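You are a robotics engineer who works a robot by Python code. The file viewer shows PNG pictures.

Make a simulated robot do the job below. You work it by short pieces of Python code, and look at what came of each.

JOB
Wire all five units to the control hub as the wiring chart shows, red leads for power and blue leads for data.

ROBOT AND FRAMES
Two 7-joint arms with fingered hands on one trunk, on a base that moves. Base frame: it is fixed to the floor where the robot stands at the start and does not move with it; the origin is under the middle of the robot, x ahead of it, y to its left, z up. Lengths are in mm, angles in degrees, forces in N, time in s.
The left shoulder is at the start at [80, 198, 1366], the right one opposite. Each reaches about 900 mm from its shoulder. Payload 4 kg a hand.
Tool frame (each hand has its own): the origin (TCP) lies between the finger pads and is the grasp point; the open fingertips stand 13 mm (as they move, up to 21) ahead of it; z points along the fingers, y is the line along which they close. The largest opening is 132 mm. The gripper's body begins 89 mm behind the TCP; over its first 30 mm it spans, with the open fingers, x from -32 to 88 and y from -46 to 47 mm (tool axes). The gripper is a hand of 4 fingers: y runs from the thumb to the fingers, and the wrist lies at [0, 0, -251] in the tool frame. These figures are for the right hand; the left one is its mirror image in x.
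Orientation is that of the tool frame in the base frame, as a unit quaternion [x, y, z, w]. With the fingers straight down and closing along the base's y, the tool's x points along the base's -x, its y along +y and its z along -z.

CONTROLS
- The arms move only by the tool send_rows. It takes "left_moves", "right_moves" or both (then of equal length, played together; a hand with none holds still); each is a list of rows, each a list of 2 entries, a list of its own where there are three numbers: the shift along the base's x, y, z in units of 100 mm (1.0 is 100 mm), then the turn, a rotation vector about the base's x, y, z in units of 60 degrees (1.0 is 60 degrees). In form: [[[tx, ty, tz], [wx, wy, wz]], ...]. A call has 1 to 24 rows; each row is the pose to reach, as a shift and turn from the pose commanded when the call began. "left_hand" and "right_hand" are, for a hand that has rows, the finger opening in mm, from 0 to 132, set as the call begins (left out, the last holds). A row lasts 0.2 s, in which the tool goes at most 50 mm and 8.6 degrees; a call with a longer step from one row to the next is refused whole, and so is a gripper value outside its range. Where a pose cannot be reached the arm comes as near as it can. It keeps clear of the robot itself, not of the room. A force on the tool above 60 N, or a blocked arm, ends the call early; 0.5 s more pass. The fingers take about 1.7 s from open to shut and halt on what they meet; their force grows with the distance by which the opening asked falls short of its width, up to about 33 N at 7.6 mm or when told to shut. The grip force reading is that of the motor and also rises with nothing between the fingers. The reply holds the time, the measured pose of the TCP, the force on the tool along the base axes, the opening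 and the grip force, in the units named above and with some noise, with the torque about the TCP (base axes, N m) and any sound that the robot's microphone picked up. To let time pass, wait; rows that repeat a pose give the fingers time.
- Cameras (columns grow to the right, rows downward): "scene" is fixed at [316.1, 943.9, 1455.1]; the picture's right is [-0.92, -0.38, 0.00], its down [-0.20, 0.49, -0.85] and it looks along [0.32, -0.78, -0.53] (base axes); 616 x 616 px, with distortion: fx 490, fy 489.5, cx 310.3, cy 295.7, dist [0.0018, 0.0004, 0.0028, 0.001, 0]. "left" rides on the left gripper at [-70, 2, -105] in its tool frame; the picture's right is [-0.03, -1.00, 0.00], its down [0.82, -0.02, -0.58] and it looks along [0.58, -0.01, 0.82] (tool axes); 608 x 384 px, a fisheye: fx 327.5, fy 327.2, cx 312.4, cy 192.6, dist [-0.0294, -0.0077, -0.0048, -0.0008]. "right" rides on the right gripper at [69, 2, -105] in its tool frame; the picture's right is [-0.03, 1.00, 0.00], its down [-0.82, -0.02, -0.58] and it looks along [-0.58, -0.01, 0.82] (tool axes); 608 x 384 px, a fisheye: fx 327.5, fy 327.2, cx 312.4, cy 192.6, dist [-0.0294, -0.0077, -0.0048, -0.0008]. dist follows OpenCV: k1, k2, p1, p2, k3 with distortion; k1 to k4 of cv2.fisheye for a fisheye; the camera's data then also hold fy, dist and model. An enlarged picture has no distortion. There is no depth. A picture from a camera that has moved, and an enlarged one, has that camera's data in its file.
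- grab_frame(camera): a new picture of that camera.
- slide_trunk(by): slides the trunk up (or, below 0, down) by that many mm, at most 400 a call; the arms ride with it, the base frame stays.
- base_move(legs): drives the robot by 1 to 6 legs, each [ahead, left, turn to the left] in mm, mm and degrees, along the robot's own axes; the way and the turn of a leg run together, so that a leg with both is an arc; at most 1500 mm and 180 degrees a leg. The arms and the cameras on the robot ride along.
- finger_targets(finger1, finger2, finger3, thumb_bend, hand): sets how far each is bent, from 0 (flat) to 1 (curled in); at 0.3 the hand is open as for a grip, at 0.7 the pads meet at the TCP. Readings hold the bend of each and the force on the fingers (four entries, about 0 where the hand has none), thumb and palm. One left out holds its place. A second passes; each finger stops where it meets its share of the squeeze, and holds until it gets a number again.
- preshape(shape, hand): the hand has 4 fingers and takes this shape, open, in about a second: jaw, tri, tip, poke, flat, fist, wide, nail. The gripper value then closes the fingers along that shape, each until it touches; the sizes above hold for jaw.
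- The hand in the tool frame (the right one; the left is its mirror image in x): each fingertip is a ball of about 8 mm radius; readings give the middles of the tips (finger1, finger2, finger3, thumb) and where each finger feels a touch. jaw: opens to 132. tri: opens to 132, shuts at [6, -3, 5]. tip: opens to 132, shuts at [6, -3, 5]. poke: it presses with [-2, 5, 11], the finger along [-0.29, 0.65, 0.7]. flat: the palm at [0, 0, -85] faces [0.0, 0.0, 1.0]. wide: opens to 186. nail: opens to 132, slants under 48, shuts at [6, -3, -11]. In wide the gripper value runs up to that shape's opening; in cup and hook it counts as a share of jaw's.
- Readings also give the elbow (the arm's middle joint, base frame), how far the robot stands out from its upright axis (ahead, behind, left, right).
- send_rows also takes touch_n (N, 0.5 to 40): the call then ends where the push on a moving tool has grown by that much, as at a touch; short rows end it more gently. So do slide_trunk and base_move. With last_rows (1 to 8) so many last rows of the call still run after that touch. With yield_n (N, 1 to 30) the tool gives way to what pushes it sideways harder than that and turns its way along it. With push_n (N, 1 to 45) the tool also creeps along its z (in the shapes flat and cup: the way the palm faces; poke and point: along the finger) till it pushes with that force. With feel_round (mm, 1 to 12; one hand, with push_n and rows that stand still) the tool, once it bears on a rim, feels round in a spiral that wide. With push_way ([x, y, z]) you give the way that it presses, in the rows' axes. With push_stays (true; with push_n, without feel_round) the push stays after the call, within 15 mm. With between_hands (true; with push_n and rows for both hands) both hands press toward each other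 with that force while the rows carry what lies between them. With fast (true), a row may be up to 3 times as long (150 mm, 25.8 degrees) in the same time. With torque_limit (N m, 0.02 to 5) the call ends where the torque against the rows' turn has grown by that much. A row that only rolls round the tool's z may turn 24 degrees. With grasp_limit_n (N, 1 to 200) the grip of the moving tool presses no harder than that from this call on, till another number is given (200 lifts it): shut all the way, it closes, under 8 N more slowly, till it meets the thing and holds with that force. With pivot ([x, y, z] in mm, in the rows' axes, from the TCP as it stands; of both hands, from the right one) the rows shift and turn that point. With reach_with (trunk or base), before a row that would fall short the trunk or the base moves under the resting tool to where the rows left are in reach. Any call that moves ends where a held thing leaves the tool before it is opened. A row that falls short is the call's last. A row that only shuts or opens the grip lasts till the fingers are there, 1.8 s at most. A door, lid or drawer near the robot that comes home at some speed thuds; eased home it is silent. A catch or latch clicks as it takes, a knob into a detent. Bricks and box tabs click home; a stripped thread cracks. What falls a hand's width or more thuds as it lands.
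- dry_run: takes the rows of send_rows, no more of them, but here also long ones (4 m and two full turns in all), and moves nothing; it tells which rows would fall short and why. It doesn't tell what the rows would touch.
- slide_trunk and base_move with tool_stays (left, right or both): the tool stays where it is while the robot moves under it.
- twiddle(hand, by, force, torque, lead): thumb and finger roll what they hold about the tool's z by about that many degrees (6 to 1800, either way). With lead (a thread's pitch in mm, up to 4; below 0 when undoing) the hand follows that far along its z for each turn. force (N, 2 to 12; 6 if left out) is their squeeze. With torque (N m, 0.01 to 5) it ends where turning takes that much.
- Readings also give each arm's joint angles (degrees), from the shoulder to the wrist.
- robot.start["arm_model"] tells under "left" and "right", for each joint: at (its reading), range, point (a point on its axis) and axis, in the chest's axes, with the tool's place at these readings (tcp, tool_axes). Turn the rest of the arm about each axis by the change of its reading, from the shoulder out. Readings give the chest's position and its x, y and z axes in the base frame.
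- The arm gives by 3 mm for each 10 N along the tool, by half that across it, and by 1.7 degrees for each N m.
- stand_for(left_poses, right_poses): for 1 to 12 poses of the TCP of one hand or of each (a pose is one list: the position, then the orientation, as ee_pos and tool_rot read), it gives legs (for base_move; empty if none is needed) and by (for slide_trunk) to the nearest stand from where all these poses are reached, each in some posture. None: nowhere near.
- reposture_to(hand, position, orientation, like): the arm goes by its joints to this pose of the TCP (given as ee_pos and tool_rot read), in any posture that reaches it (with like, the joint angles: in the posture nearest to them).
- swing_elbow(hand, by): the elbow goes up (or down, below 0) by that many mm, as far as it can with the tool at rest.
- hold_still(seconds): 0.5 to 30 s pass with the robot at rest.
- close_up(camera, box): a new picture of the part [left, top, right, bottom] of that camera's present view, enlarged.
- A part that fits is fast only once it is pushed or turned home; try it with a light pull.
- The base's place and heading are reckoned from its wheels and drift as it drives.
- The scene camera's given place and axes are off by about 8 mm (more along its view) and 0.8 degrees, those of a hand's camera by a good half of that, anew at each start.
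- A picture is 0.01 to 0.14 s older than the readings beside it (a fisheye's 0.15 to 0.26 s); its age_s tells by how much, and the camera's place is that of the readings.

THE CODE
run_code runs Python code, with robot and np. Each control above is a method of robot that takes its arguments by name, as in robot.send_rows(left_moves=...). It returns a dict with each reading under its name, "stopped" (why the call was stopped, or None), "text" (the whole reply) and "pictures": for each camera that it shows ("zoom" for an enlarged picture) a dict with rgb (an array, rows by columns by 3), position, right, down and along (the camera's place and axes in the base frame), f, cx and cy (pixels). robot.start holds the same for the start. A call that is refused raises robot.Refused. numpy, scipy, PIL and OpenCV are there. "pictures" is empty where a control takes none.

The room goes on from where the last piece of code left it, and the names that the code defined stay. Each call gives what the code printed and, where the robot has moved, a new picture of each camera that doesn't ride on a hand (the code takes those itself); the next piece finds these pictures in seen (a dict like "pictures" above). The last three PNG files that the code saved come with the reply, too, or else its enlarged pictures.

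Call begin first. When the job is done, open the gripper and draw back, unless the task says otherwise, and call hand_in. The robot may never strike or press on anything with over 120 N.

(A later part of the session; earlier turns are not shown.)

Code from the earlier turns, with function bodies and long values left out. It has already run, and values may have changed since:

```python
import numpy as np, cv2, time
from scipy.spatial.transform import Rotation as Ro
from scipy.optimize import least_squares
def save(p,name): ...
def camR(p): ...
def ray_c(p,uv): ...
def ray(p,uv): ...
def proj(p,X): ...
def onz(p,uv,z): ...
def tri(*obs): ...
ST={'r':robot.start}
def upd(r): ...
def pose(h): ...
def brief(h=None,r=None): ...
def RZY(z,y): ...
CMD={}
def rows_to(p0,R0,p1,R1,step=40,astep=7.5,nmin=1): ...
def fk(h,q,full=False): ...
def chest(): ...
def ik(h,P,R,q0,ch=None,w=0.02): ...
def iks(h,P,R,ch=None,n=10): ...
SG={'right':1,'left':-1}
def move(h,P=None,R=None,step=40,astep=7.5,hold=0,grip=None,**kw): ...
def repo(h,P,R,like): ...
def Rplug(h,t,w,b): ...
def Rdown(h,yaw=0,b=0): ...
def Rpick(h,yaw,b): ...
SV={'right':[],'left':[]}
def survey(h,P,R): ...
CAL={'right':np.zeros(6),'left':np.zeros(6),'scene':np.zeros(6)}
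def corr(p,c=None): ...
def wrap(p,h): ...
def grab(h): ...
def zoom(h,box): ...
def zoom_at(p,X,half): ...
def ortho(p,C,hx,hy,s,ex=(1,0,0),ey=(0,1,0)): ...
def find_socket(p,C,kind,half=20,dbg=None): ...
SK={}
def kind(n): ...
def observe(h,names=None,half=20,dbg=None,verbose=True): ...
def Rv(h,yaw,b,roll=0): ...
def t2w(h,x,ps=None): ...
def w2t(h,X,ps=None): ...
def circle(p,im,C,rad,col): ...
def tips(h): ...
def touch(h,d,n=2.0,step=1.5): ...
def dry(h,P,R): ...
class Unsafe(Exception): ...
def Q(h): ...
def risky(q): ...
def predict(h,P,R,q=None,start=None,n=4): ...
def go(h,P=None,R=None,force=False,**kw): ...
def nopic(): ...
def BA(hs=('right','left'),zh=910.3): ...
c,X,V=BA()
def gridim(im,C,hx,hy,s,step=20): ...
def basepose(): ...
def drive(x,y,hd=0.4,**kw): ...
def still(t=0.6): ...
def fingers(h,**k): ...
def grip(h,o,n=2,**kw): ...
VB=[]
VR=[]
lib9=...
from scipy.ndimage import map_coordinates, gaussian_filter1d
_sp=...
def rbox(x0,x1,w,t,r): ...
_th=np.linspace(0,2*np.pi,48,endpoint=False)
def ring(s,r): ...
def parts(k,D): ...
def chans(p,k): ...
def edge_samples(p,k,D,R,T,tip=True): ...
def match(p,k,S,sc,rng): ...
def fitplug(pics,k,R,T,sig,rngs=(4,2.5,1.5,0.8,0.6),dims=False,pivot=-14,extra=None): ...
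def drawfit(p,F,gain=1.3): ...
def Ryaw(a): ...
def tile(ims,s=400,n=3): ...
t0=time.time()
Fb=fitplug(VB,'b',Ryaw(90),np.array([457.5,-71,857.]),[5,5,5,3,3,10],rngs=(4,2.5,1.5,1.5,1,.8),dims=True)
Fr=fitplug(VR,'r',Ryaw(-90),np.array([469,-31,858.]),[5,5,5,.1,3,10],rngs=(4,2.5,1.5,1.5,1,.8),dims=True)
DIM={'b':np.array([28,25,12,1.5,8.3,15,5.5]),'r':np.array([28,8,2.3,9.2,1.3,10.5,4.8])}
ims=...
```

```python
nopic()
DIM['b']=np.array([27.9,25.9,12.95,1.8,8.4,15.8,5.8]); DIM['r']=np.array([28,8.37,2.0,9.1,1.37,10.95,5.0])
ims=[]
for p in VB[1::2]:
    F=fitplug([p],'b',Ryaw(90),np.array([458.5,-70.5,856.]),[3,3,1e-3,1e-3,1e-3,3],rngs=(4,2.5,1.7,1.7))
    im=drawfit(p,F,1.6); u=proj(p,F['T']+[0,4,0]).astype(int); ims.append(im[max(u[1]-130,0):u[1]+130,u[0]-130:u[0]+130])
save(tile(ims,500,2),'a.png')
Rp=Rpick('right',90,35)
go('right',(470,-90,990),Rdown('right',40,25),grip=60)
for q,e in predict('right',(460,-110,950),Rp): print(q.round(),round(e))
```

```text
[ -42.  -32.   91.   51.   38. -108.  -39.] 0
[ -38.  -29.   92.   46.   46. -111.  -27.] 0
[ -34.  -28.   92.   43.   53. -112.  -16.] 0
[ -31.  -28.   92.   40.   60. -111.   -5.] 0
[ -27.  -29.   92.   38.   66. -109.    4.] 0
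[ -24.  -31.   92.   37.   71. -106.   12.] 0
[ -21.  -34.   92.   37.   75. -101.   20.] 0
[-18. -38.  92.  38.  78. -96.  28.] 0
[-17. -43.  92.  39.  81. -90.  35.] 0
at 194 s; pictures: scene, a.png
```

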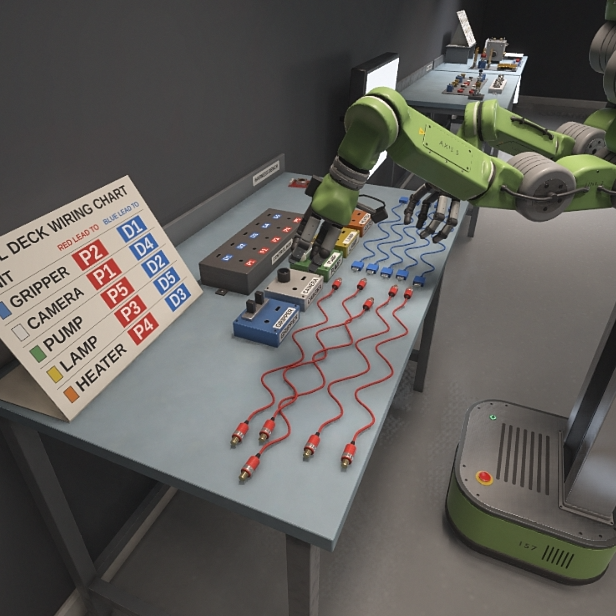

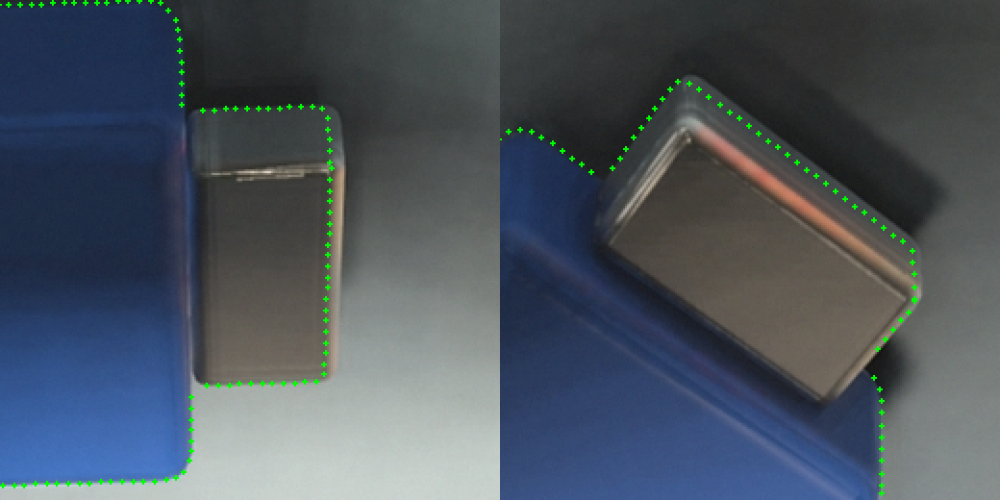

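```python
nopic()
DIM['b']=np.array([27.9,25.9,12.95,1.8,9,16,6.])
lib10=r'''
ZT=850.0; HH={'b':6.5,'r':8.2}
def colmask(im,k):
    im=im.astype(np.float32);R,G,B=im[...,0],im[...,1],im[...,2]
    return (((B-R)/(B+R+12)>0.17) if k=='b' else ((R-G)/(R+G+12)>0.22)).astype(np.uint8)
def yawof(R): v=R.apply([1,0,0]); return float(np.degrees(np.arctan2(v[1],v[0])))
def locate(h,k,C,yaw,p=None,dy=35,zt=None,half=34,free=False):
    """C: guess of the middle of the body (x,y)"""
    p=p or grab(h); z0=(zt or ZT)+HH[k]; C=np.array([C[0],C[1],z0]); z=zoom_at(p,C,half)
    sc=z['f']/np.linalg.norm(C-z['position']); m=colmask(cv2.GaussianBlur(z['rgb'],(0,0),1.5),k)
    q=4; ms=cv2.resize(m.astype(np.float32),None,fx=1/q,fy=1/q,interpolation=cv2.INTER_AREA); u0=proj(z,C)/q; best=None
    PP=parts(k,DIM[k]); body=PP[0] if k=='b' else np.vstack([PP[4],PP[0][96:]]); w=int(26*sc/q)
    mp=cv2.copyMakeBorder(ms,w,w,w,w,cv2.BORDER_CONSTANT,value=0)
    for a in np.arange(yaw-dy,yaw+dy+.1,5):
        R=Ryaw(a); tm=np.zeros((2*w+1,2*w+1),np.float32)
        def hull(x): return cv2.convexHull((proj(z,C+R.apply(x+[14,0,0]))/q-u0+w).round().astype(np.int32))
        cv2.fillConvexPoly(tm,hull(body),1)
        if k=='r': cv2.fillConvexPoly(tm,hull(np.vstack([PP[3],PP[0][:48]])),1)
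        ker=cv2.getStructuringElement(cv2.MORPH_ELLIPSE,(int(9*sc/q)|1,)*2); tm=2*tm-cv2.dilate(tm,ker)
        s=cv2.matchTemplate(mp,tm,cv2.TM_CCORR)/(tm>0).sum(); yy,xx=np.indices(s.shape); s=s-0.25*(np.hypot(xx-u0[0],yy-u0[1])*q/sc/20)**2
        i=np.unravel_index(s.argmax(),s.shape)
        if best is None or s[i]>best[0]: best=(s[i],a,np.array(i[::-1])*q+q/2)
    R=Ryaw(best[1]); T=onz(z,best[2],z0)+R.apply([14,0,0])
    F=fitplug([z],k,R,T,[3,3,3 if free else .01,3 if k=='b' and free else .01,5 if free else .01,6],rngs=(3,2,1.2,.7)); F['p']=z; F['yaw']=yawof(F['R']); F['C']=F['T']+F['R'].apply([-14,0,0])
    print('plug',k,'C',F['C'].round(1),'yaw',round(F['yaw'],1),'fit',F['n'],F['N'],round(F['med'],2),'score',round(float(best[0]),2)); return F
def tcp_for(h,Gw,R,pair='far'):
    return np.array(Gw,float)-R.apply([(-18 if pair=='far' else 18)*SG[h],0,5])
'''
open('lib10.py','w').write(lib10); exec(lib10)
Rd=Rdown('right',0,22)
go('right',tcp_for('right',(480,-86,905),Rd,'near'),Rd,grip=60); still()
p=grab('right'); F1=locate('right','b',(458,-85),90,p); F2=locate('right','b',(502,-98),90,p)
save(np.hstack([cv2.resize(p['rgb'],(633,400)),tile([drawfit(F1['p'],F1),drawfit(F2['p'],F2)])]),'a.png'); brief('right')
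```

```text
plug b C [458.5 -84.  856.5] yaw 89.7 fit 159 190 0.1 score 0.8
plug b C [503.9 -97.5 856.5] yaw 90.3 fit 146 184 0.09 score 0.83
right t 197.3 pos [494.1, -85.7, 916.2] z [0.381, -0.004, -0.925] y [0.001, 1.0, -0.004] F [-0.6, -1.0, -0.5] T [-0.04, -0.01, 0.01] open 59.6 gf 0.1 ff [0.1, 0.0, 0.0, 0.1, 0.1, 0.0] J [-51.2, -17.0, 78.3, 38.1, 14.9, -103.2, -7.2] stop None
at 197 s; pictures: scene, a.png
```

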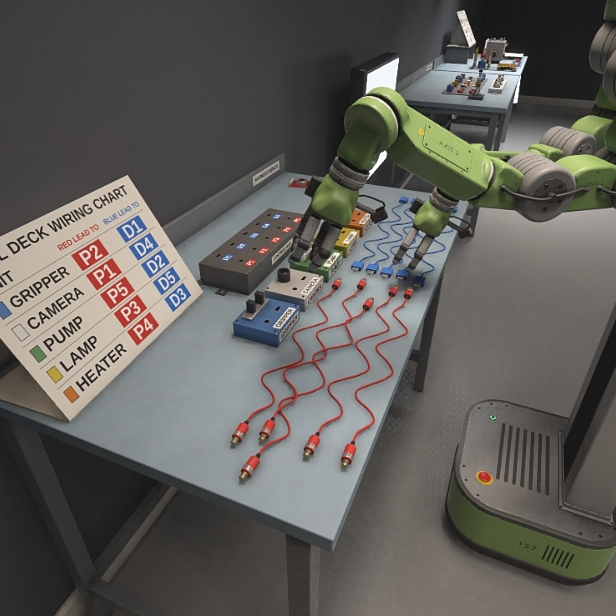

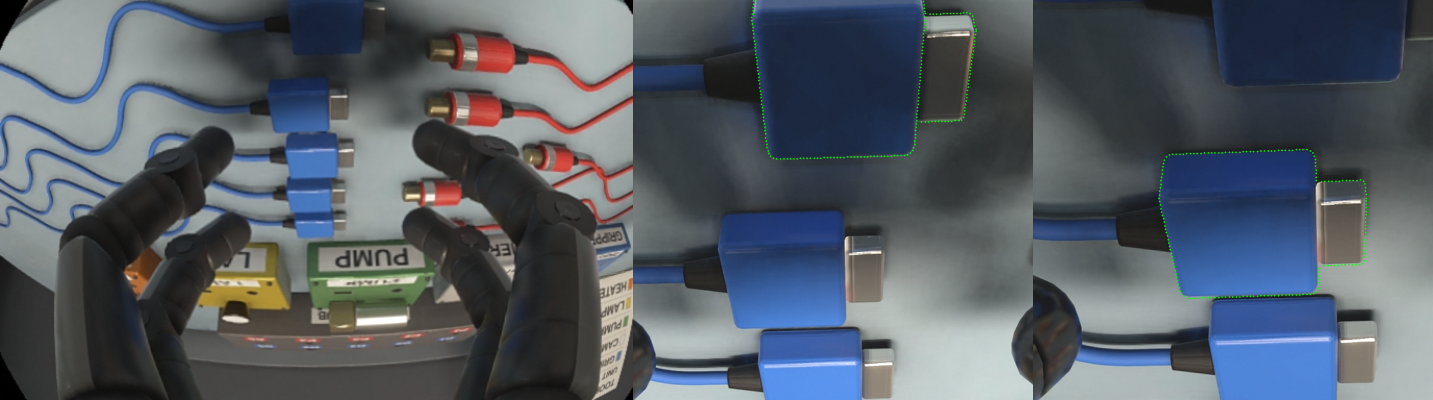

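```python
nopic()
grip('right',3); still(1.0)
go('right',tcp_for('right',(481,-85,878),Rd,'near'),Rd); still()
r=touch('right',(0,0,-16),n=1.5); print(r['stopped'],tips('right'))
p0=CMD.get('right',pose('right'))[0]
r=touch('right',(-18.5,0,0),n=4,step=2); print(r['stopped'],r['right_wrist_force'],r['right_finger forces'])
p0=CMD.get('right',pose('right'))[0]
go('right',p0+[2,0,6],step=5); go('right',p0+[-5,0,50],grip=60); still(1)
p=grab('right'); F1=locate('right','b',(442,-85),90,p); save(p,'a.png')
```

```text
None [[481.85 -76.03 861.27]
 [514.77 -75.91 874.82]
 [515.26 -94.31 874.99]
 [481.14 -94.93 861.7 ]]
None [0.6, -0.3, -0.6] [0.0, 0.0, 0.0, 0.0, 0.2, 0.0]
plug b C [438.  -85.8 856.5] yaw 91.5 fit 155 181 0.09 score 0.87
at 210 s; pictures: scene, a.png
```

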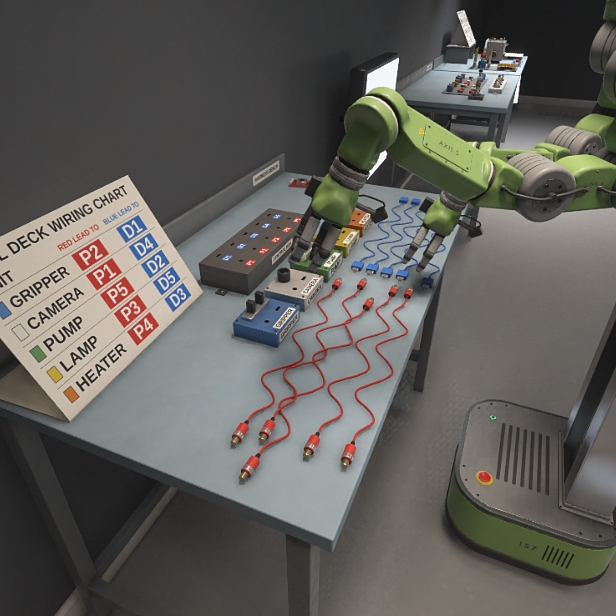

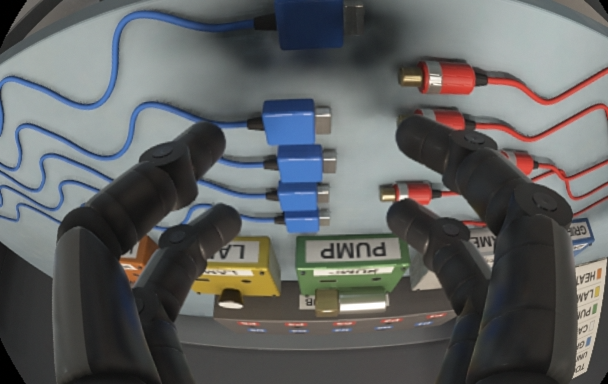

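```python
nopic()
lib11=r'''
def bendfor(gap): return 0.7-(gap/2)/171.
GP={'right':np.array([-18,0,5.]),'left':np.array([18,0,5.])}
def setG(h,gap,idle=None):
    k=dict(finger2=bendfor(gap),finger3=bendfor(gap))
    if idle is not None: k.update(finger1=idle,thumb_bend=idle)
    return fingers(h,**k)
def tcpG(h,Gw,R): return np.array(Gw,float)-R.apply(GP[h])
def Gw(h): return t2w(h,GP[h])
'''
open('lib11.py','w').write(lib11); exec(lib11)
go('right',(500,-30,980),Rdown('right',20,22))
drive(50,-290)
Rp=Rpick('right',91.5,30)
go('right',tcpG('right',(438,-91,915),Rp),Rp); brief('right')
r=setG('right',40,0.0); r=still(1.0); print(r['right_fingertips'],r['right_bend'])
p=grab('right'); save(p,'a.png'); F1=locate('right','b',(438,-85),90,p); save(drawfit(F1['p'],F1),'b.png')
```

```text
base [56.1, -291.3, 0.3] None
right t 217.9 pos [437.5, -82.4, 932.4] z [-0.025, 0.867, -0.499] y [1.0, 0.026, -0.005] F [0.2, -0.4, -0.2] T [-0.04, 0.03, -0.02] open 59.5 gf 0.1 ff [0.0, 0.0, 0.0, 0.0, 0.0, 0.1] J [-31.0, -33.6, 87.0, 29.3, 79.5, -71.5, 28.9] stop None
[[18.0, 102.5, -13.5], [-18.1, 28.2, 4.5], [-17.8, -28.0, 4.5], [17.7, -100.8, -12.3]] [0.0, 0.58, 0.58, 0.24]
plug b C [440.3 -85.3 856.5] yaw 91.5 fit 176 190 0.04 score 0.85
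at 220 s; pictures: scene, a.png, b.png
```

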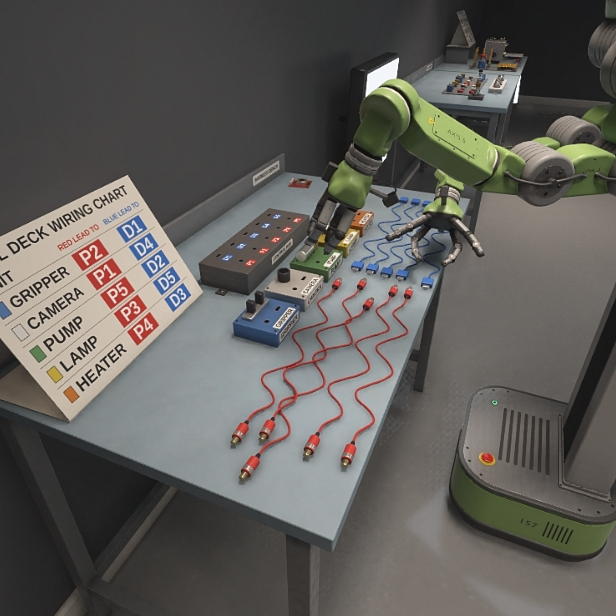

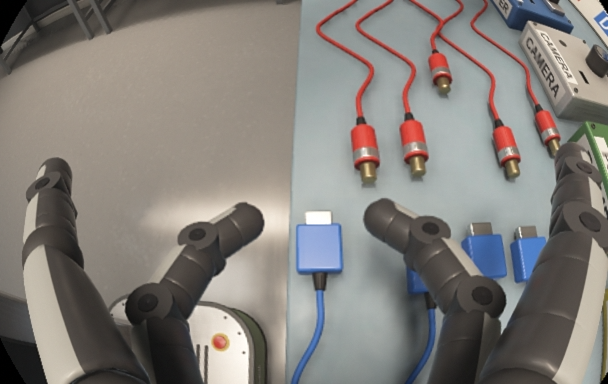

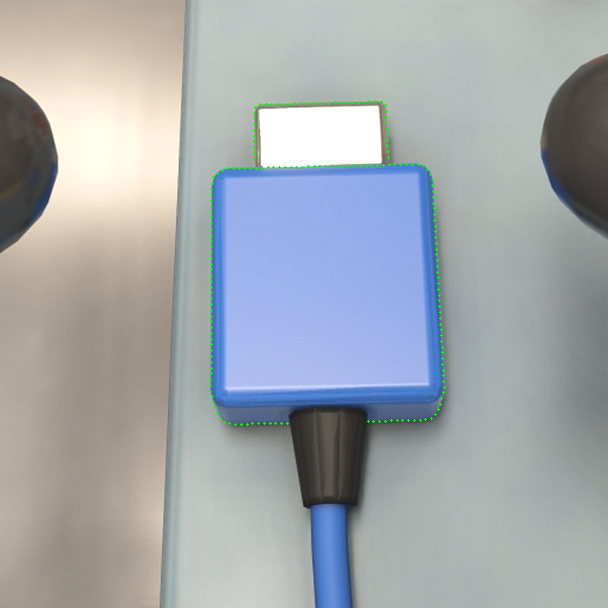

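```python
nopic()
setG('right',34)
G=F1['T']+F1['R'].apply([-19,0,0]); Rp=Rpick('right',F1['yaw'],30)
go('right',tcpG('right',[G[0],G[1],872],Rp),Rp,step=20); still(); 
p=grab('right'); F1=locate('right','b',F1['C'],90,p,free=True); print(w2t('right',F1['T']+F1['R'].apply([-19,0,0])),Gw('right'))
save(p,'a.png')
r=touch('right',(0,0,-17),n=1.5,step=1); print(r['stopped']); r=still(); print(Gw('right'),r['right_finger forces'],r.get('right_touch'),r['right_mean force'])
save(grab('right'),'b.png')
```

```text
plug b C [439.5 -84.5 854.9] yaw 91.5 fit 181 188 0.03 score 0.91
[-36.96  -0.55   9.78] [440.07 -84.17 874.01]
stopped in row 15 (right hand): the force on the tool changed by as much as was asked; the commanded pose now lies on the row's line, as far along as the tool got
[441.09 -85.3  859.12] [0.0, 0.0, 0.0, 0.0, 0.0, 0.0] None [-0.18, 0.06, 0.43]
at 227 s; pictures: scene, a.png, b.png
```

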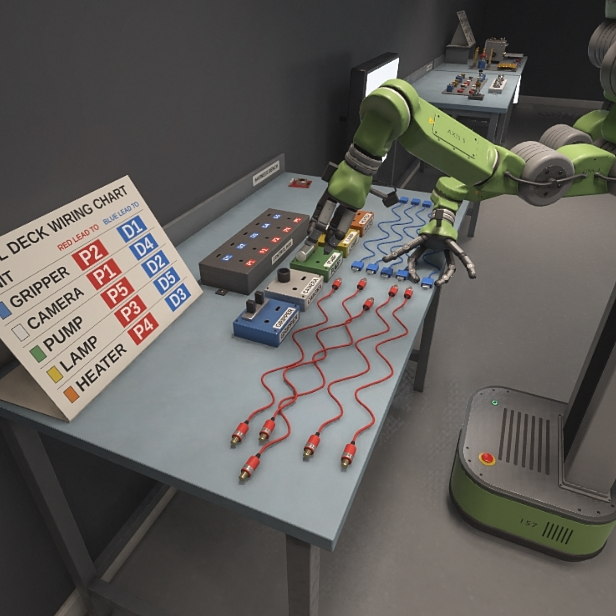

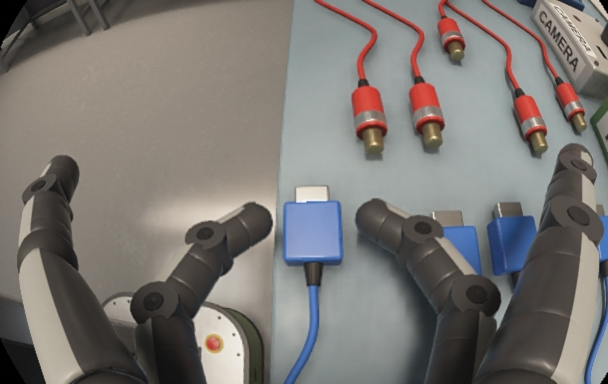

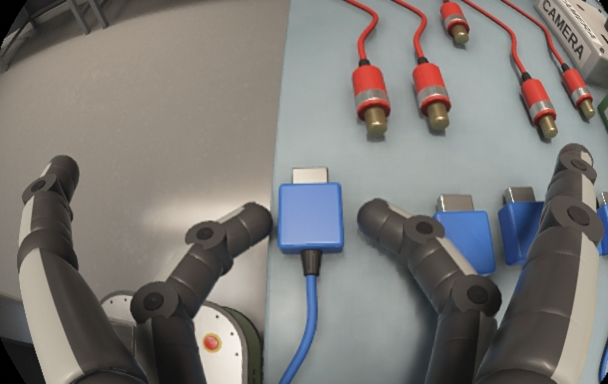

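```python
nopic()
lib12=r'''
def mpose(h,n=2):
    Ps=[];Rs=[]
    for i in range(n):
        still(0.5); P,R=pose(h); Ps.append(P); Rs.append(R)
    return np.mean(Ps,0),Ro.concatenate(Rs).mean()
def fine(h,P,R,tol=0.5,atol=0.35,n=4,**kw):
    for i in range(n):
        Pm,Rm=mpose(h,1); e=np.linalg.norm(Pm-P); a=np.degrees((Rm*R.inv()).magnitude())
        CMD[h]=(Pm,Rm)
        if e<tol and a<atol: break
        go(h,P,R,**kw)
    return e,a
def rel(h,d,**kw):
    p0,R0=CMD.get(h) or pose(h); return go(h,p0+np.array(d,float),R0,**kw)
def inhand(h,k,Tt,Rt,sig=(1.5,1.5,1.5,3,4,3),p=None,half=30,rngs=(3,2,1.2,.7,.6)):
    """plug pose in the tool frame from the hand's own camera"""
    p=p or grab(h); ps=p['tcp']; T=t2w(h,Tt,ps); R=ps[1]*Rt
    z=zoom_at(p,T+R.apply([-10,0,0]),half); mk=np.zeros(z['rgb'].shape[:2],np.uint8)
    for t in np.array(ST['r'][h+'_fingertips'])[1:3]:
        C=t2w(h,t,ps); u=proj(z,C); cv2.circle(mk,(int(u[0]),int(u[1])),int(9.5*z['f']/np.linalg.norm(C-z['position'])),1,-1)
    z['mask']=mk
    F=fitplug([z],k,R,T,sig,rngs=rngs,pivot=-19); F['p']=z; F['Tt']=w2t(h,F['T'],ps); F['Rt']=ps[1].inv()*F['R']
    g=F['Rt'].inv().apply(GP[h]-F['Tt']); t=F['Rt'].apply([1,0,0])
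    print('inhand G@',g.round(1),'b',round(np.degrees(np.arctan2(t[0]*SG[h],t[2])),1),'side',round(np.degrees(np.arcsin(t[1])),1),'dx',F['x'].round(1),'fit',F['n'],F['N'],round(F['med'],2)); return F
'''
open('lib12.py','w').write(lib12); exec(lib12)
F1=locate('right','b',F1['C'],90,free=True); G=F1['T']+F1['R'].apply([-19,0,0]); G[2]=859.5
print(fine('right',tcpG('right',G,Rp),Rp)); print(Gw('right'))
F1=locate('right','b',F1['C'],90,free=True); Tt,Rt=w2t('right',F1['T']),pose('right')[1].inv()*F1['R']; print(Rt.inv().apply(GP['right']-Tt))
r=fingers('right',finger2=0.75,finger3=0.75); r=still(1.0); print(r['right_fingertips'],r['right_finger forces'],r.get('right_touch'),r['right_gripper_force'],r['right_mean force'])
H=inhand('right','b',Tt,Rt); save(drawfit(H['p'],H),'a.png')
```

```text
plug b C [439.4 -84.3 856.8] yaw 91.6 fit 181 187 0.02 score 0.93
(np.float64(0.8857802525453147), np.float64(0.42396303777160005))
[440.09 -88.73 859.5 ]
plug b C [439.7 -84.7 858.1] yaw 91.8 fit 182 186 0.02 score 0.93
[-18.1   -0.25   1.22]
[[17.3, 102.5, -12.1], [-17.8, 17.4, 4.5], [-17.8, -17.5, 5.4], [17.9, -98.3, -10.0]] [0.0, 10.4, 10.4, 0.1, 0.0, 0.0] [None, [-17.8, 12.7, 5.4], [-18.4, -12.8, 5.2], None] 10.1 [-0.11, -0.14, 0.28]
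inhand G@ [-16.7   0.2   1. ] b 26.5 side -0.8 dx [-1.4 -0.5  0.3 -0.2  0.8  0.2] fit 130 133 0.01
at 234 s; pictures: scene, a.png
```

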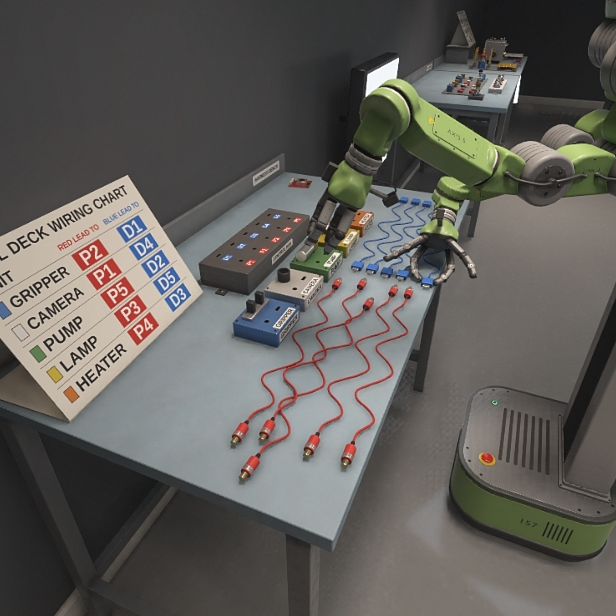

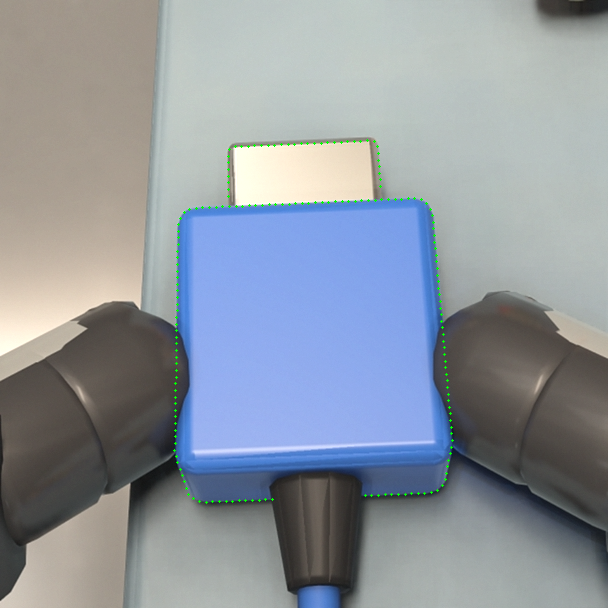

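```python
nopic()
lib9=lib9.replace("S,sc=edge_samples(p,k,D2,R2,T2,tip=rng<1.6)","S,sc=edge_samples(p,k,D2,R2,T2,tip=rng<1.0 and k=='r')")
open('lib9.py','w').write(lib9); _D=DIM; exec(lib9); DIM=_D
H=inhand('right','b',H['Tt'],H['Rt'],sig=(1.5,1.5,2,4,6,3))
r=fingers('right',finger2=0.9,finger3=0.9); r=still(1.0); print(r['right_fingertips'],r['right_finger forces'],r.get('right_touch'),r['right_gripper_force'],r['right_mean force'])
H=inhand('right','b',H['Tt'],H['Rt'],sig=(1.5,1.5,2,4,6,3))
CMD.pop('right',None); rel('right',(0,0,30),step=10); still(); H=inhand('right','b',H['Tt'],H['Rt'],sig=(1.5,1.5,2,4,6,3))
rel('right',(0,-40,90),step=25); r=still(); H=inhand('right','b',H['Tt'],H['Rt'],sig=(1.5,1.5,2,4,6,3)); print(r['right_mean force'],r['right_finger forces'])
save(drawfit(H['p'],H),'a.png'); save(zoom('scene',[340,170,500,330]),'b.png')
```

```text
inhand G@ [-16.7   0.2   1.2] b 28.0 side -0.7 dx [-0.  -0.  -0.3 -0.1 -1.5 -0. ] fit 96 97 0.01
[[17.3, 102.5, -12.1], [-17.8, 17.4, 4.5], [-18.2, -19.0, 4.7], [17.9, -98.3, -10.0]] [0.0, 9.7, 9.7, 0.1, 0.0, 0.1] [None, [-17.8, 13.2, 5.0], [-17.2, -13.4, 5.2], None] 9.5 [0.06, -0.04, -0.16]
inhand G@ [-16.8   0.1   1.3] b 28.1 side -0.4 dx [ 0.1  0.2 -0.1 -0.1 -0.1 -0.3] fit 101 101 0.01
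inhand G@ [-17.8   0.7   3.2] b 27.6 side -0.9 dx [ 1.  -0.7 -2.   0.2  0.5  0.5] fit 100 101 0.01
inhand G@ [-17.4   1.2   3.2] b 28.9 side -0.6 dx [-0.3 -0.5  0.   0.  -1.3 -0.3] fit 99 100 0.01
[-0.23, 0.05, -0.48] [0.0, 9.8, 9.8, 0.0, 0.0, 0.0]
at 240 s; pictures: scene, a.png, b.png
```

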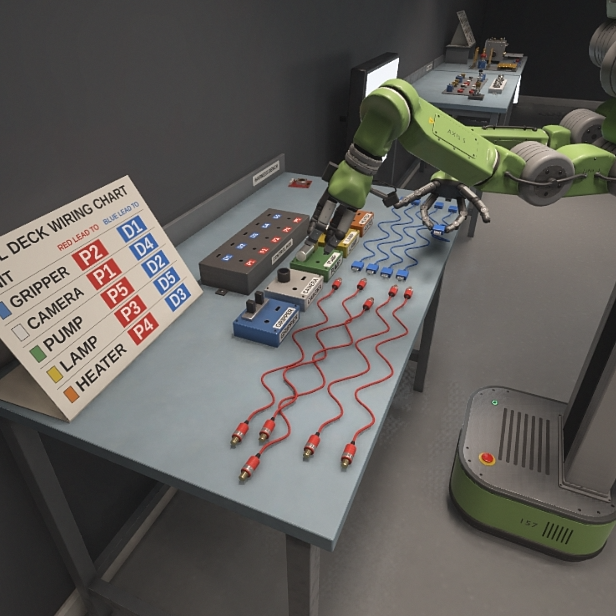

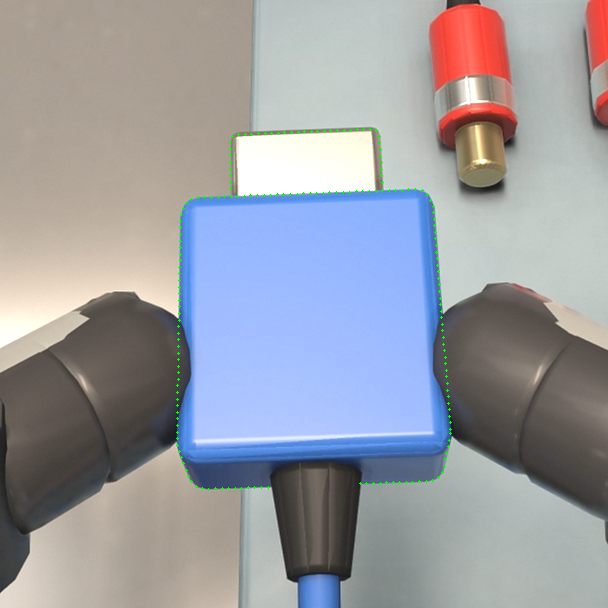

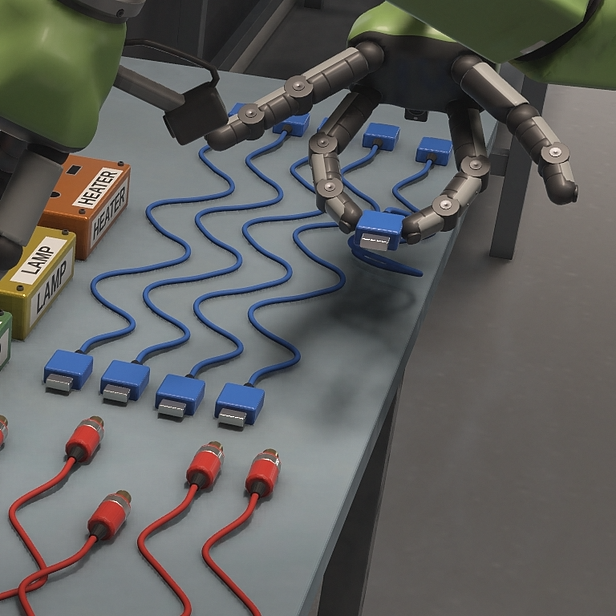

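```python
nopic()
ps=[grab('right') for i in range(4)]+[zoom('right',[250,150,350,250]) for i in range(2)]
print([p['p0'].tolist() for p in ps]); print([Ro.from_matrix(ps[0]['R0'].T@p['R0']).as_rotvec(degrees=True).round(2).tolist() for p in ps]); print(pose('right')[0])
MOUNT={}
for h in ('right','left'):
    A=[(w2t(h,p['p0'],p['tcp']),p['tcp'][1].inv()*Ro.from_matrix(p['R0'])) for p in SV[h] if 'p0' in p]
    MOUNT[h]=(np.mean([a[0] for a in A],0),Ro.concatenate([a[1] for a in A]).mean()); print(MOUNT[h][0],np.std([a[0] for a in A],0),np.std([(MOUNT[h][1].inv()*a[1]).as_rotvec(degrees=True) for a in A],0))
Ri=Rdown('right',0,29)
for q,e in predict('right',tcpG('right',(600,-300,1010),Ri),Ri): print(q.round(),round(e))
```

```text
[[442.7, -180.6, 1110.5], [442.7, -180.6, 1110.5], [442.7, -180.6, 1110.5], [442.7, -180.6, 1110.5], [442.7, -180.6, 1110.5], [442.7, -180.6, 1110.5]]
[[0.0, 0.0, 0.0], [0.0, 0.0, 0.0], [0.0, 0.0, 0.0], [0.0, 0.0, 0.0], [0.0, 0.0, 0.0], [0.0, 0.0, 0.0]]
[ 438. -123.  999.]
[  69.34    0.77 -104.46] [0.54 0.66 0.8 ] [0.06 0.05 0.06]
[ -70.14    1.33 -104.51] [0.8  0.87 0.78] [0.04 0.08 0.08]
[-23. -35.  92.  42.  77. -98.  38.] 0
[ -23.  -28.   92.   40.   72. -109.   33.] 0
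[ -24.  -23.   91.   39.   66. -117.   26.] 0
[ -26.  -20.   90.   42.   57. -121.   17.] 0
[ -27.  -20.   87.   47.   47. -122.    5.] 0
[ -29.  -22.   83.   55.   35. -119.  -10.] 0
[ -30.  -24.   78.   63.   22. -111.  -28.] 0
at 240 s; pictures: none, as the robot has not moved
```

```python
nopic()
lib13=r'''
MOUNT['right']=(np.array([69.3,1.5,-104.7]),MOUNT['right'][1]); MOUNT['left']=(np.array([-70.1,1.7,-104.7]),MOUNT['left'][1])
def wrap(p,h):
    p['cam']=h; p['p0']=np.array(p['position'],float); p['R0']=camR(p)
    if h!='scene':
        R=Ro.from_matrix(p['R0'])*MOUNT[h][1].inv(); p['tcp']=(p['p0']-R.apply(MOUNT[h][0]),R)
    return corr(p)
def Rplug_down(yaw=0):
    a=np.radians(yaw); e1=np.array([0,0,-1.]); e3=np.array([-np.cos(a),-np.sin(a),0]); return Ro.from_matrix(np.c_[e1,np.cross(e3,e1),e3])
def tool_for_tip(H,X,yaw=0):
    """tool pose that puts the held plug upright with its tip at X"""
    R=Rplug_down(yaw)*H['Rt'].inv(); L=DIM['b'][4] if H['k']=='b' else DIM['r'][5]
    return np.array(X,float)-R.apply(H['Tt']+H['Rt'].apply([L,0,0])),R
'''
open('lib13.py','w').write(lib13); exec(lib13)
SIG=(1.5,1.5,2,4,6,3)
H=inhand('right','b',H['Tt'],H['Rt'],sig=SIG)
go('right',tcpG('right',(600,-300,1010),Ri),Ri); still(); H=inhand('right','b',H['Tt'],H['Rt'],sig=SIG)
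P,R=tool_for_tip(H,SK['heatD']+[-15,0,50]); go('right',P,R); still(); brief('right'); p=grab('right'); H=inhand('right','b',H['Tt'],H['Rt'],sig=SIG,p=p)
save(p,'a.png'); save(zoom('scene',[300,130,460,290]),'b.png')
```

```text
inhand G@ [-19.   -0.5   2.4] b 29.2 side -0.6 dx [ 1.6  1.8  0.8 -0.  -0.3 -0. ] fit 100 100 0.01
inhand G@ [-19.3  -0.6   2.3] b 28.8 side -0.1 dx [ 0.2  0.   0.1 -0.5  0.4 -0.5] fit 102 102 0.03
right t 247.1 pos [660.8, -345.4, 959.0] z [0.486, -0.008, -0.874] y [0.009, 1.0, -0.004] F [-0.1, -0.4, -1.2] T [0.03, -0.03, 0.01] open 185.4 gf 9.9 ff [0.0, 9.6, 9.6, 0.1, 0.0, 0.0] J [-19.4, -12.2, 70.1, 49.7, 19.3, -96.2, -41.4] stop None
inhand G@ [-19.4  -0.6   2.9] b 29.8 side -0.1 dx [ 0.1 -0.  -0.5 -0.3 -0.9 -0.1] fit 99 99 0.02
at 247 s; pictures: scene, a.png, b.png
```

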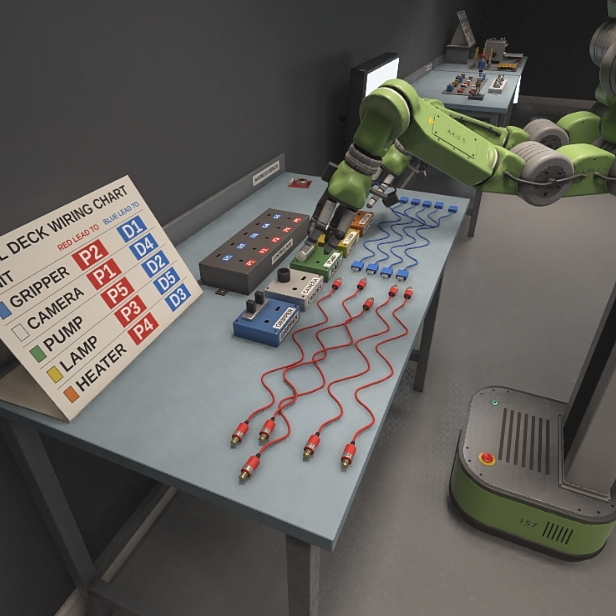

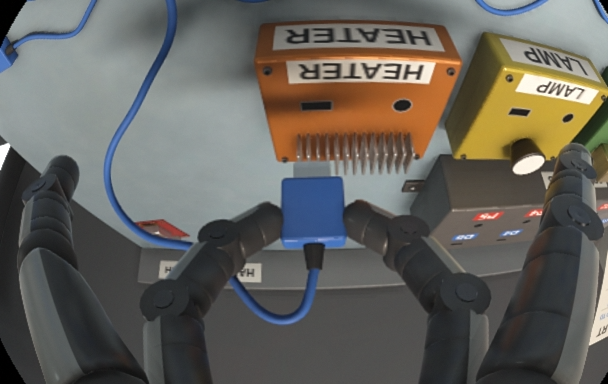

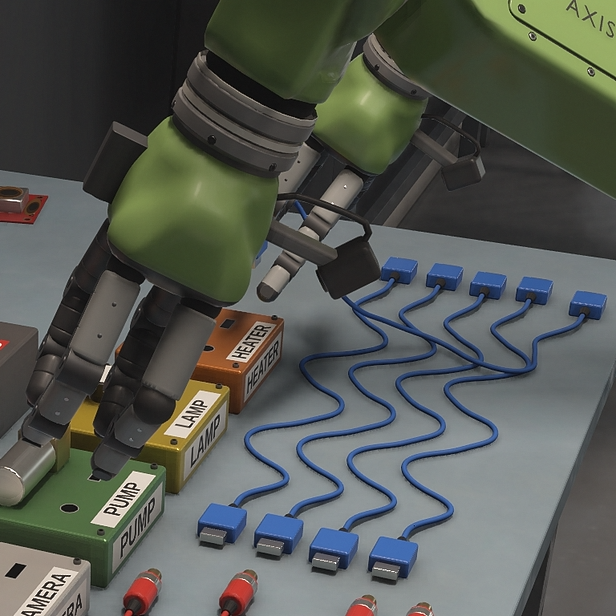

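```python
nopic()
def bpos(x,y,z): b=basepose(); return np.array([b[0]+x,b[1]+y,z])
go('left',bpos(450,580,1030),Rdown('left',40,15)); go('left',bpos(290,640,980),Rdown('left',55,10)); brief('left')
def see_socket(h,n,p=None,half=14):
    p=p or grab(h); z=zoom_at(p,SK[n],26); f=find_socket(z,SK[n],kind(n),max(half,14) if half>14 else 15)
    if f: f['z']=z
    return f
p=grab('right'); 
for n in ['heatD','heatP','lampD']:
    f=see_socket('right',n,p,20); print(n,f and (f['P']-SK[n],f['size'],f['ang']))
f=see_socket('right','heatD',p,20); SK['heatD']=f['P']
P,R=tool_for_tip(H,SK['heatD']+[0,0,7]); go('right',P,R,step=15); print(fine('right',P,R,tol=1,atol=.5))
p=grab('right'); H=inhand('right','b',H['Tt'],H['Rt'],sig=SIG,p=p); f=see_socket('right','heatD',p); print(f['P']-SK['heatD'],f['size'],f['ang'])
tip=H['T']+H['R'].apply([9,0,0]); print('tip-socket',tip-f['P'],(H['R']*Rplug_down().inv()).as_rotvec(degrees=True))
s=grab('scene'); zs=zoom_at(s,SK['heatD']+[0,0,10],100)
save(np.hstack([drawfit(H['p'],H),drawfit(zs,H)[:608]]),'a.png')
```

```text
left t 250.6 pos [346.5, 350.6, 979.1] z [0.104, 0.149, -0.983] y [0.819, -0.573, 0.0] F [0.3, 0.1, 0.3] T [-0.01, 0.0, -0.05] open 24.0 gf 0.1 ff [0.1, 0.0, 0.0, 0.0, 0.0, 0.0] J [65.0, -8.2, 80.4, 36.9, 44.4, -122.6, -57.2] stop None
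heatD (array([1.27, 3.  , 0.  ]), (17.0, 7.0), -0.0)
heatP (array([1.24, 2.96, 0.  ]), (10.8, 10.7), 56.309932708740234)
lampD (array([1.16, 2.52, 0.  ]), (16.9, 7.1), -0.0)
(np.float64(2.33352601126228), np.float64(0.47479966900051995))
inhand G@ [-19.   -0.5   2.9] b 33.2 side -0.2 dx [-0.1 -0.  -0.   0.7 -3.4  0.1] fit 101 101 0.03
[0.8  0.09 0.  ] (17.4, 8.0) -0.0
tip-socket [-2.84 -1.63  7.22] [-0.31  3.01 -0.83]
at 256 s; pictures: scene, a.png
```

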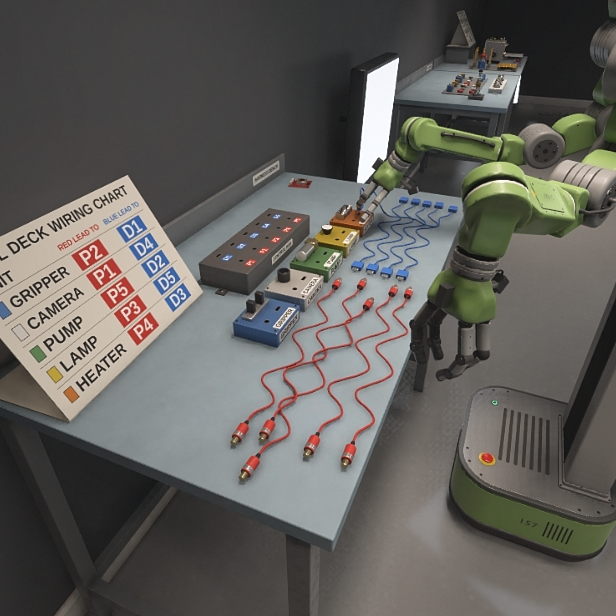

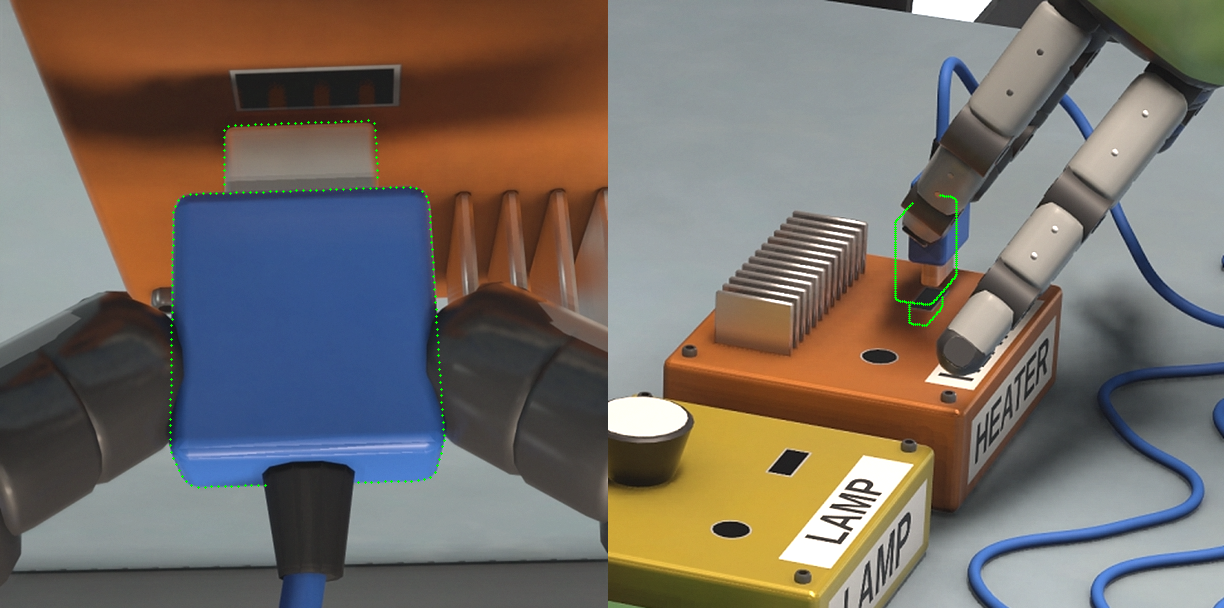

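```python
nopic()
lib14=r'''
def sock_model(k):
    if k=='P':
        a=np.linspace(0,2*np.pi,48,endpoint=False); n=np.c_[np.cos(a),np.sin(a)]; return n*5.37,n
    P=[];N=[]
    for s in (-1,1):
        for y in np.linspace(-7.5,7.5,16): P.append([s*3.53,y]);N.append([s,0])
        for x in np.linspace(-2.6,2.6,8): P.append([x,s*8.53]);N.append([0,s])
    return np.array(P),np.array(N,float)
def fit_socket(z,C,k,rng=6.0,mask=None):
    """edge fit of a socket's rim on the plane through C"""
    s=10; half=rng+11; im,X=ortho(z,C,half,half,s); g=np.log(cv2.GaussianBlur(im.astype(np.float32).min(2)*.5+im.astype(np.float32).mean(2)*.5,(0,0),1.3)+12)
    P,N=sock_model(k); gy,gx=np.gradient(g); Gx,Gy=-gy*s,-gx*s
    ok=np.ones_like(g)
    if mask is not None:
        uv=proj(z,X.reshape(-1,3)).reshape(X.shape[:2]+(2,)).astype(np.float32); ok=1-cv2.remap(mask.astype(np.float32),uv[...,0],uv[...,1],cv2.INTER_LINEAR)
    Gx=Gx*ok;Gy=Gy*ok; m=int(rng*s); sc=np.zeros((2*m+1,2*m+1),np.float32); c=int(half*s)
    for p,n in zip(P,N):
        i=int(round(c-p[0]*s));j=int(round(c-p[1]*s)); e=(Gx*n[0]+Gy*n[1])[i-m:i+m+1,j-m:j+m+1]
        i=int(round(c-(p[0]-1.0*n[0])*s));j=int(round(c-(p[1]-1.0*n[1])*s)); dk=g[i-m:i+m+1,j-m:j+m+1]
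        sc+=np.sqrt(np.clip(e,0,2.5))*np.clip((np.log(105)-dk)/0.7,0,1)
    sc=cv2.GaussianBlur(sc,(0,0),1.0); i,j=np.unravel_index(sc.argmax(),sc.shape); x=np.array([(m-i)/s,(m-j)/s,0.,0.]); ts=np.linspace(-.7,.7,29)
    def mod(x):
        a=np.radians(x[2]);R=np.array([[np.cos(a),-np.sin(a)],[np.sin(a),np.cos(a)]]); return (P+N*x[3])@R.T+x[:2],N@R.T
    for it in range(2):
        Pw,Nw=mod(x); E=[];I=[]
        for q,(p,n) in enumerate(zip(Pw,Nw)):
            u=p+ts[:,None]*n; co=[c-u[:,0]*s,c-u[:,1]*s]; e=map_coordinates(Gx,co,order=1)*n[0]+map_coordinates(Gy,co,order=1)*n[1]
            b=e.argmax()
            if e[b]>0.35 and 0<b<28:
                w=np.clip(e-e[b]*.6,0,None); E.append(p+n*(w@ts)/w.sum()); I.append(q)
        if len(I)<10: return None
        E=np.array(E)
        def f(x): Pw,Nw=mod(x); return np.r_[((Pw[I]-E)*Nw[I]).sum(1)/.1,x[2]/(3 if k=='D' else .01),x[3]/.05]
        so=least_squares(f,x,loss='cauchy'); x=so.x
    n=int((abs(so.fun[:-2])<2).sum())
    return dict(P=np.array(C,float)+[x[0],x[1],0],ang=x[2],grow=x[3],n=n,N=len(P),z=z,k=k)
def see_socket(h,n,p=None,rng=6):
    p=p or grab(h); z=zoom_at(p,SK[n],26 if h!='scene' else 100)
    return z and fit_socket(z,SK[n],kind(n),rng)
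def drawsock(im,z,f,col=(255,255,0)):
    P,N=sock_model(f['k'])
    for u in proj(z,f['P']+np.c_[P,np.zeros(len(P))]): cv2.circle(im,(int(round(u[0])),int(round(u[1]))),1,col,-1)
    return im
'''
open('lib14.py','w').write(lib14); exec(lib14)
SK0=dict(X); SK0['heatD']=np.array([695.9,-347.7,885.6])
for n in SK0: SK[n]=SK0[n].copy()
# scene camera: rough shift, then fit
s=grab('scene'); SO=[]
for n in SK:
    z=zoom_at(s,SK[n]+[0,0,14],100); f=fit_socket(z,SK[n]+[-5,0,0]+np.array([0,0,12.]),kind(n),14)
    if f: print(n,f['P']-SK[n],f['n'],round(f['grow'],2)); SO.append((n,z,proj(z,f['P']),f['n']))
```

```text
P1 [-0.4 -1.6 12. ] 46 -0.23
D1 [-0.42 -2.73 12.  ] 47 -0.17
P2 [-0.41 -1.82 12.  ] 43 -0.22
D2 [-0.41 -3.08 12.  ] 46 -0.17
P3 [-0.58 -2.04 12.  ] 44 -0.22
D3 [-0.57 -3.22 12.  ] 43 -0.18
P4 [-0.34 -2.7  12.  ] 45 -0.25
D4 [-0.7  -3.55 12.  ] 46 -0.17
P5 [-0.55 -2.99 12.  ] 38 -0.24
D5 [-0.46 -4.42 12.  ] 42 -0.18
heatD [-0.74 -1.34 12.  ] 38 0.01
heatP [-0.33 -1.3  12.  ] 37 -0.21
lampD [ 0.15 -0.8  12.  ] 44 -0.16
lampP [ 0.21 -0.27 12.  ] 48 -0.23
pumpD [ 0.32 -0.03 12.  ] 45 -0.18
pumpP [ 0.48  0.2  12.  ] 44 -0.24
camD [ 0.71  0.08 12.  ] 48 -0.18
camP [ 0.83  0.19 12.  ] 48 -0.24
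gripD [ 1.04 -0.03 12.  ] 47 -0.17
gripP [ 1.13 -0.17 12.  ] 48 -0.2
at 256 s; pictures: none, as the robot has not moved
```

```python
nopic()
def fs(c): return np.r_[np.concatenate([(proj(corr(z,c),SK0[n])-u)/0.7 for n,z,u,_ in SO]),c/[8,8,12,.8,.8,.8]]
so=least_squares(fs,np.zeros(6),loss='soft_l1'); CAL['scene']=so.x; print(so.x,np.std(so.fun[:-6])*.7)
lib15=r'''
DR=np.zeros(3); C0=np.array([780,-50,0.])
def m2o(X): return Ryaw(DR[2]).apply(np.array(X)-C0)+C0+[DR[0],DR[1],0]
def set_drift(d):
    DR[:]=d
    for n in SK0: SK[n]=m2o(SK0[n])
_corr0=globals().get('_corr0',corr)
def corr(p,c=None):
    q=_corr0(p,c)
    if p['cam']=='scene':
        q['position']=m2o(q['position'])
        for a in ('right','down','along'): q[a]=Ryaw(DR[2]).apply(q[a])
    return q
def register(h,names,p=None,rng=12):
    p=p or grab(h); ob=[]
    for n in names:
        f=see_socket(h,n,p,rng)
        if f and f['n']>=36: ob.append((n,f['P']))
    if not ob: print('no socket seen'); return
    d0=DR.copy()
    def f(d):
        DR[:]=d; return np.r_[np.concatenate([(m2o(SK0[n])-P)[:2]/.3 for n,P in ob]),(d[2]-d0[2])/.5]
    so=least_squares(f,d0,loss='soft_l1'); set_drift(so.x); print('drift',DR,[n for n,_ in ob],'res',np.abs(so.fun[:-1]).max().round(1)*.3)
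'''
open('lib15.py','w').write(lib15); exec(lib15)
register('right',['heatD','heatP','lampD','lampP'])
def relpos():
    p=grab('right'); f=see_socket('right','heatD',p,4); return p['tcp'][0]-f['P']+SK['heatD'],p['tcp'][0],pose('right')[0],f
a=relpos(); print(a[0],a[3]['n'],a[3]['ang'],a[3]['grow'])
for d in [(0,2,0),(0,0.5,0),(0,-0.5,0),(0,-2,0),(1,0,0),(1,0,0),(-1,0,0),(-1,0,0),(0,0,0),(0,0,0)]:
    rel('right',d); still(); b=relpos(); print(d,'vis',b[0]-a[0],'cam',b[1]-a[1],'tcp',b[2]-a[2],'chest',ST['r']['chest position']); a=b
```

```text
[ 6.24  1.09 -5.34 -0.48 -0.26 -0.37] 0.22870619734143102
drift [ 3.84  3.06 -0.36] ['heatD', 'heatP', 'lampP'] res 2.52
[ 675.52 -344.78  916.3 ] 48 -0.3548829828727862 0.10308339742836321
(0, 2, 0) vis [ 2.74  2.37 -1.18] cam [ 0.41  2.35 -1.18] tcp [0.1 2.5 0.5] chest [55.9, -289.8, 1344.3]
(0, 0.5, 0) vis [-0.5   0.4   1.14] cam [-0.13  0.52  1.14] tcp [ 1.2  1.  -1.2] chest [55.9, -289.8, 1344.3]
(0, -0.5, 0) vis [-0.11 -1.11 -0.62] cam [ 0.19 -1.98 -0.62] tcp [-0.6 -0.5  1. ] chest [55.9, -289.8, 1344.3]
(0, -2, 0) vis [-0.41 -1.99  0.33] cam [ 1.22 -1.83  0.33] tcp [ 0.5 -1.1  0.9] chest [55.9, -289.8, 1344.3]
(1, 0, 0) vis [ 2.81 -0.43 -0.35] cam [ 0.42 -0.45 -0.35] tcp [ 1.7 -1.2 -1.2] chest [55.9, -289.8, 1344.3]
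(1, 0, 0) vis [-0.98  0.27  0.69] cam [ 1.84 -0.25  0.69] tcp [ 0.1  0.2 -0.7] chest [55.9, -289.8, 1344.3]
(-1, 0, 0) vis [-1.63  0.25 -0.12] cam [-1.71  0.53 -0.12] tcp [-1.  -1.1 -1.3] chest [55.9, -289.8, 1344.3]
(-1, 0, 0) vis [-1.7   0.19  0.8 ] cam [-1.85  0.78  0.8 ] tcp [-1.4  0.8  0.4] chest [55.9, -289.8, 1344.3]
(0, 0, 0) vis [-0.   -0.01 -0.  ] cam [ 0.  0. -0.] tcp [0. 0. 0.] chest [55.9, -289.8, 1344.3]
(0, 0, 0) vis [0.01 0.01 0.  ] cam [-0. -0.  0.] tcp [0. 0. 0.] chest [55.9, -289.8, 1344.3]
at 268 s; pictures: scene
```

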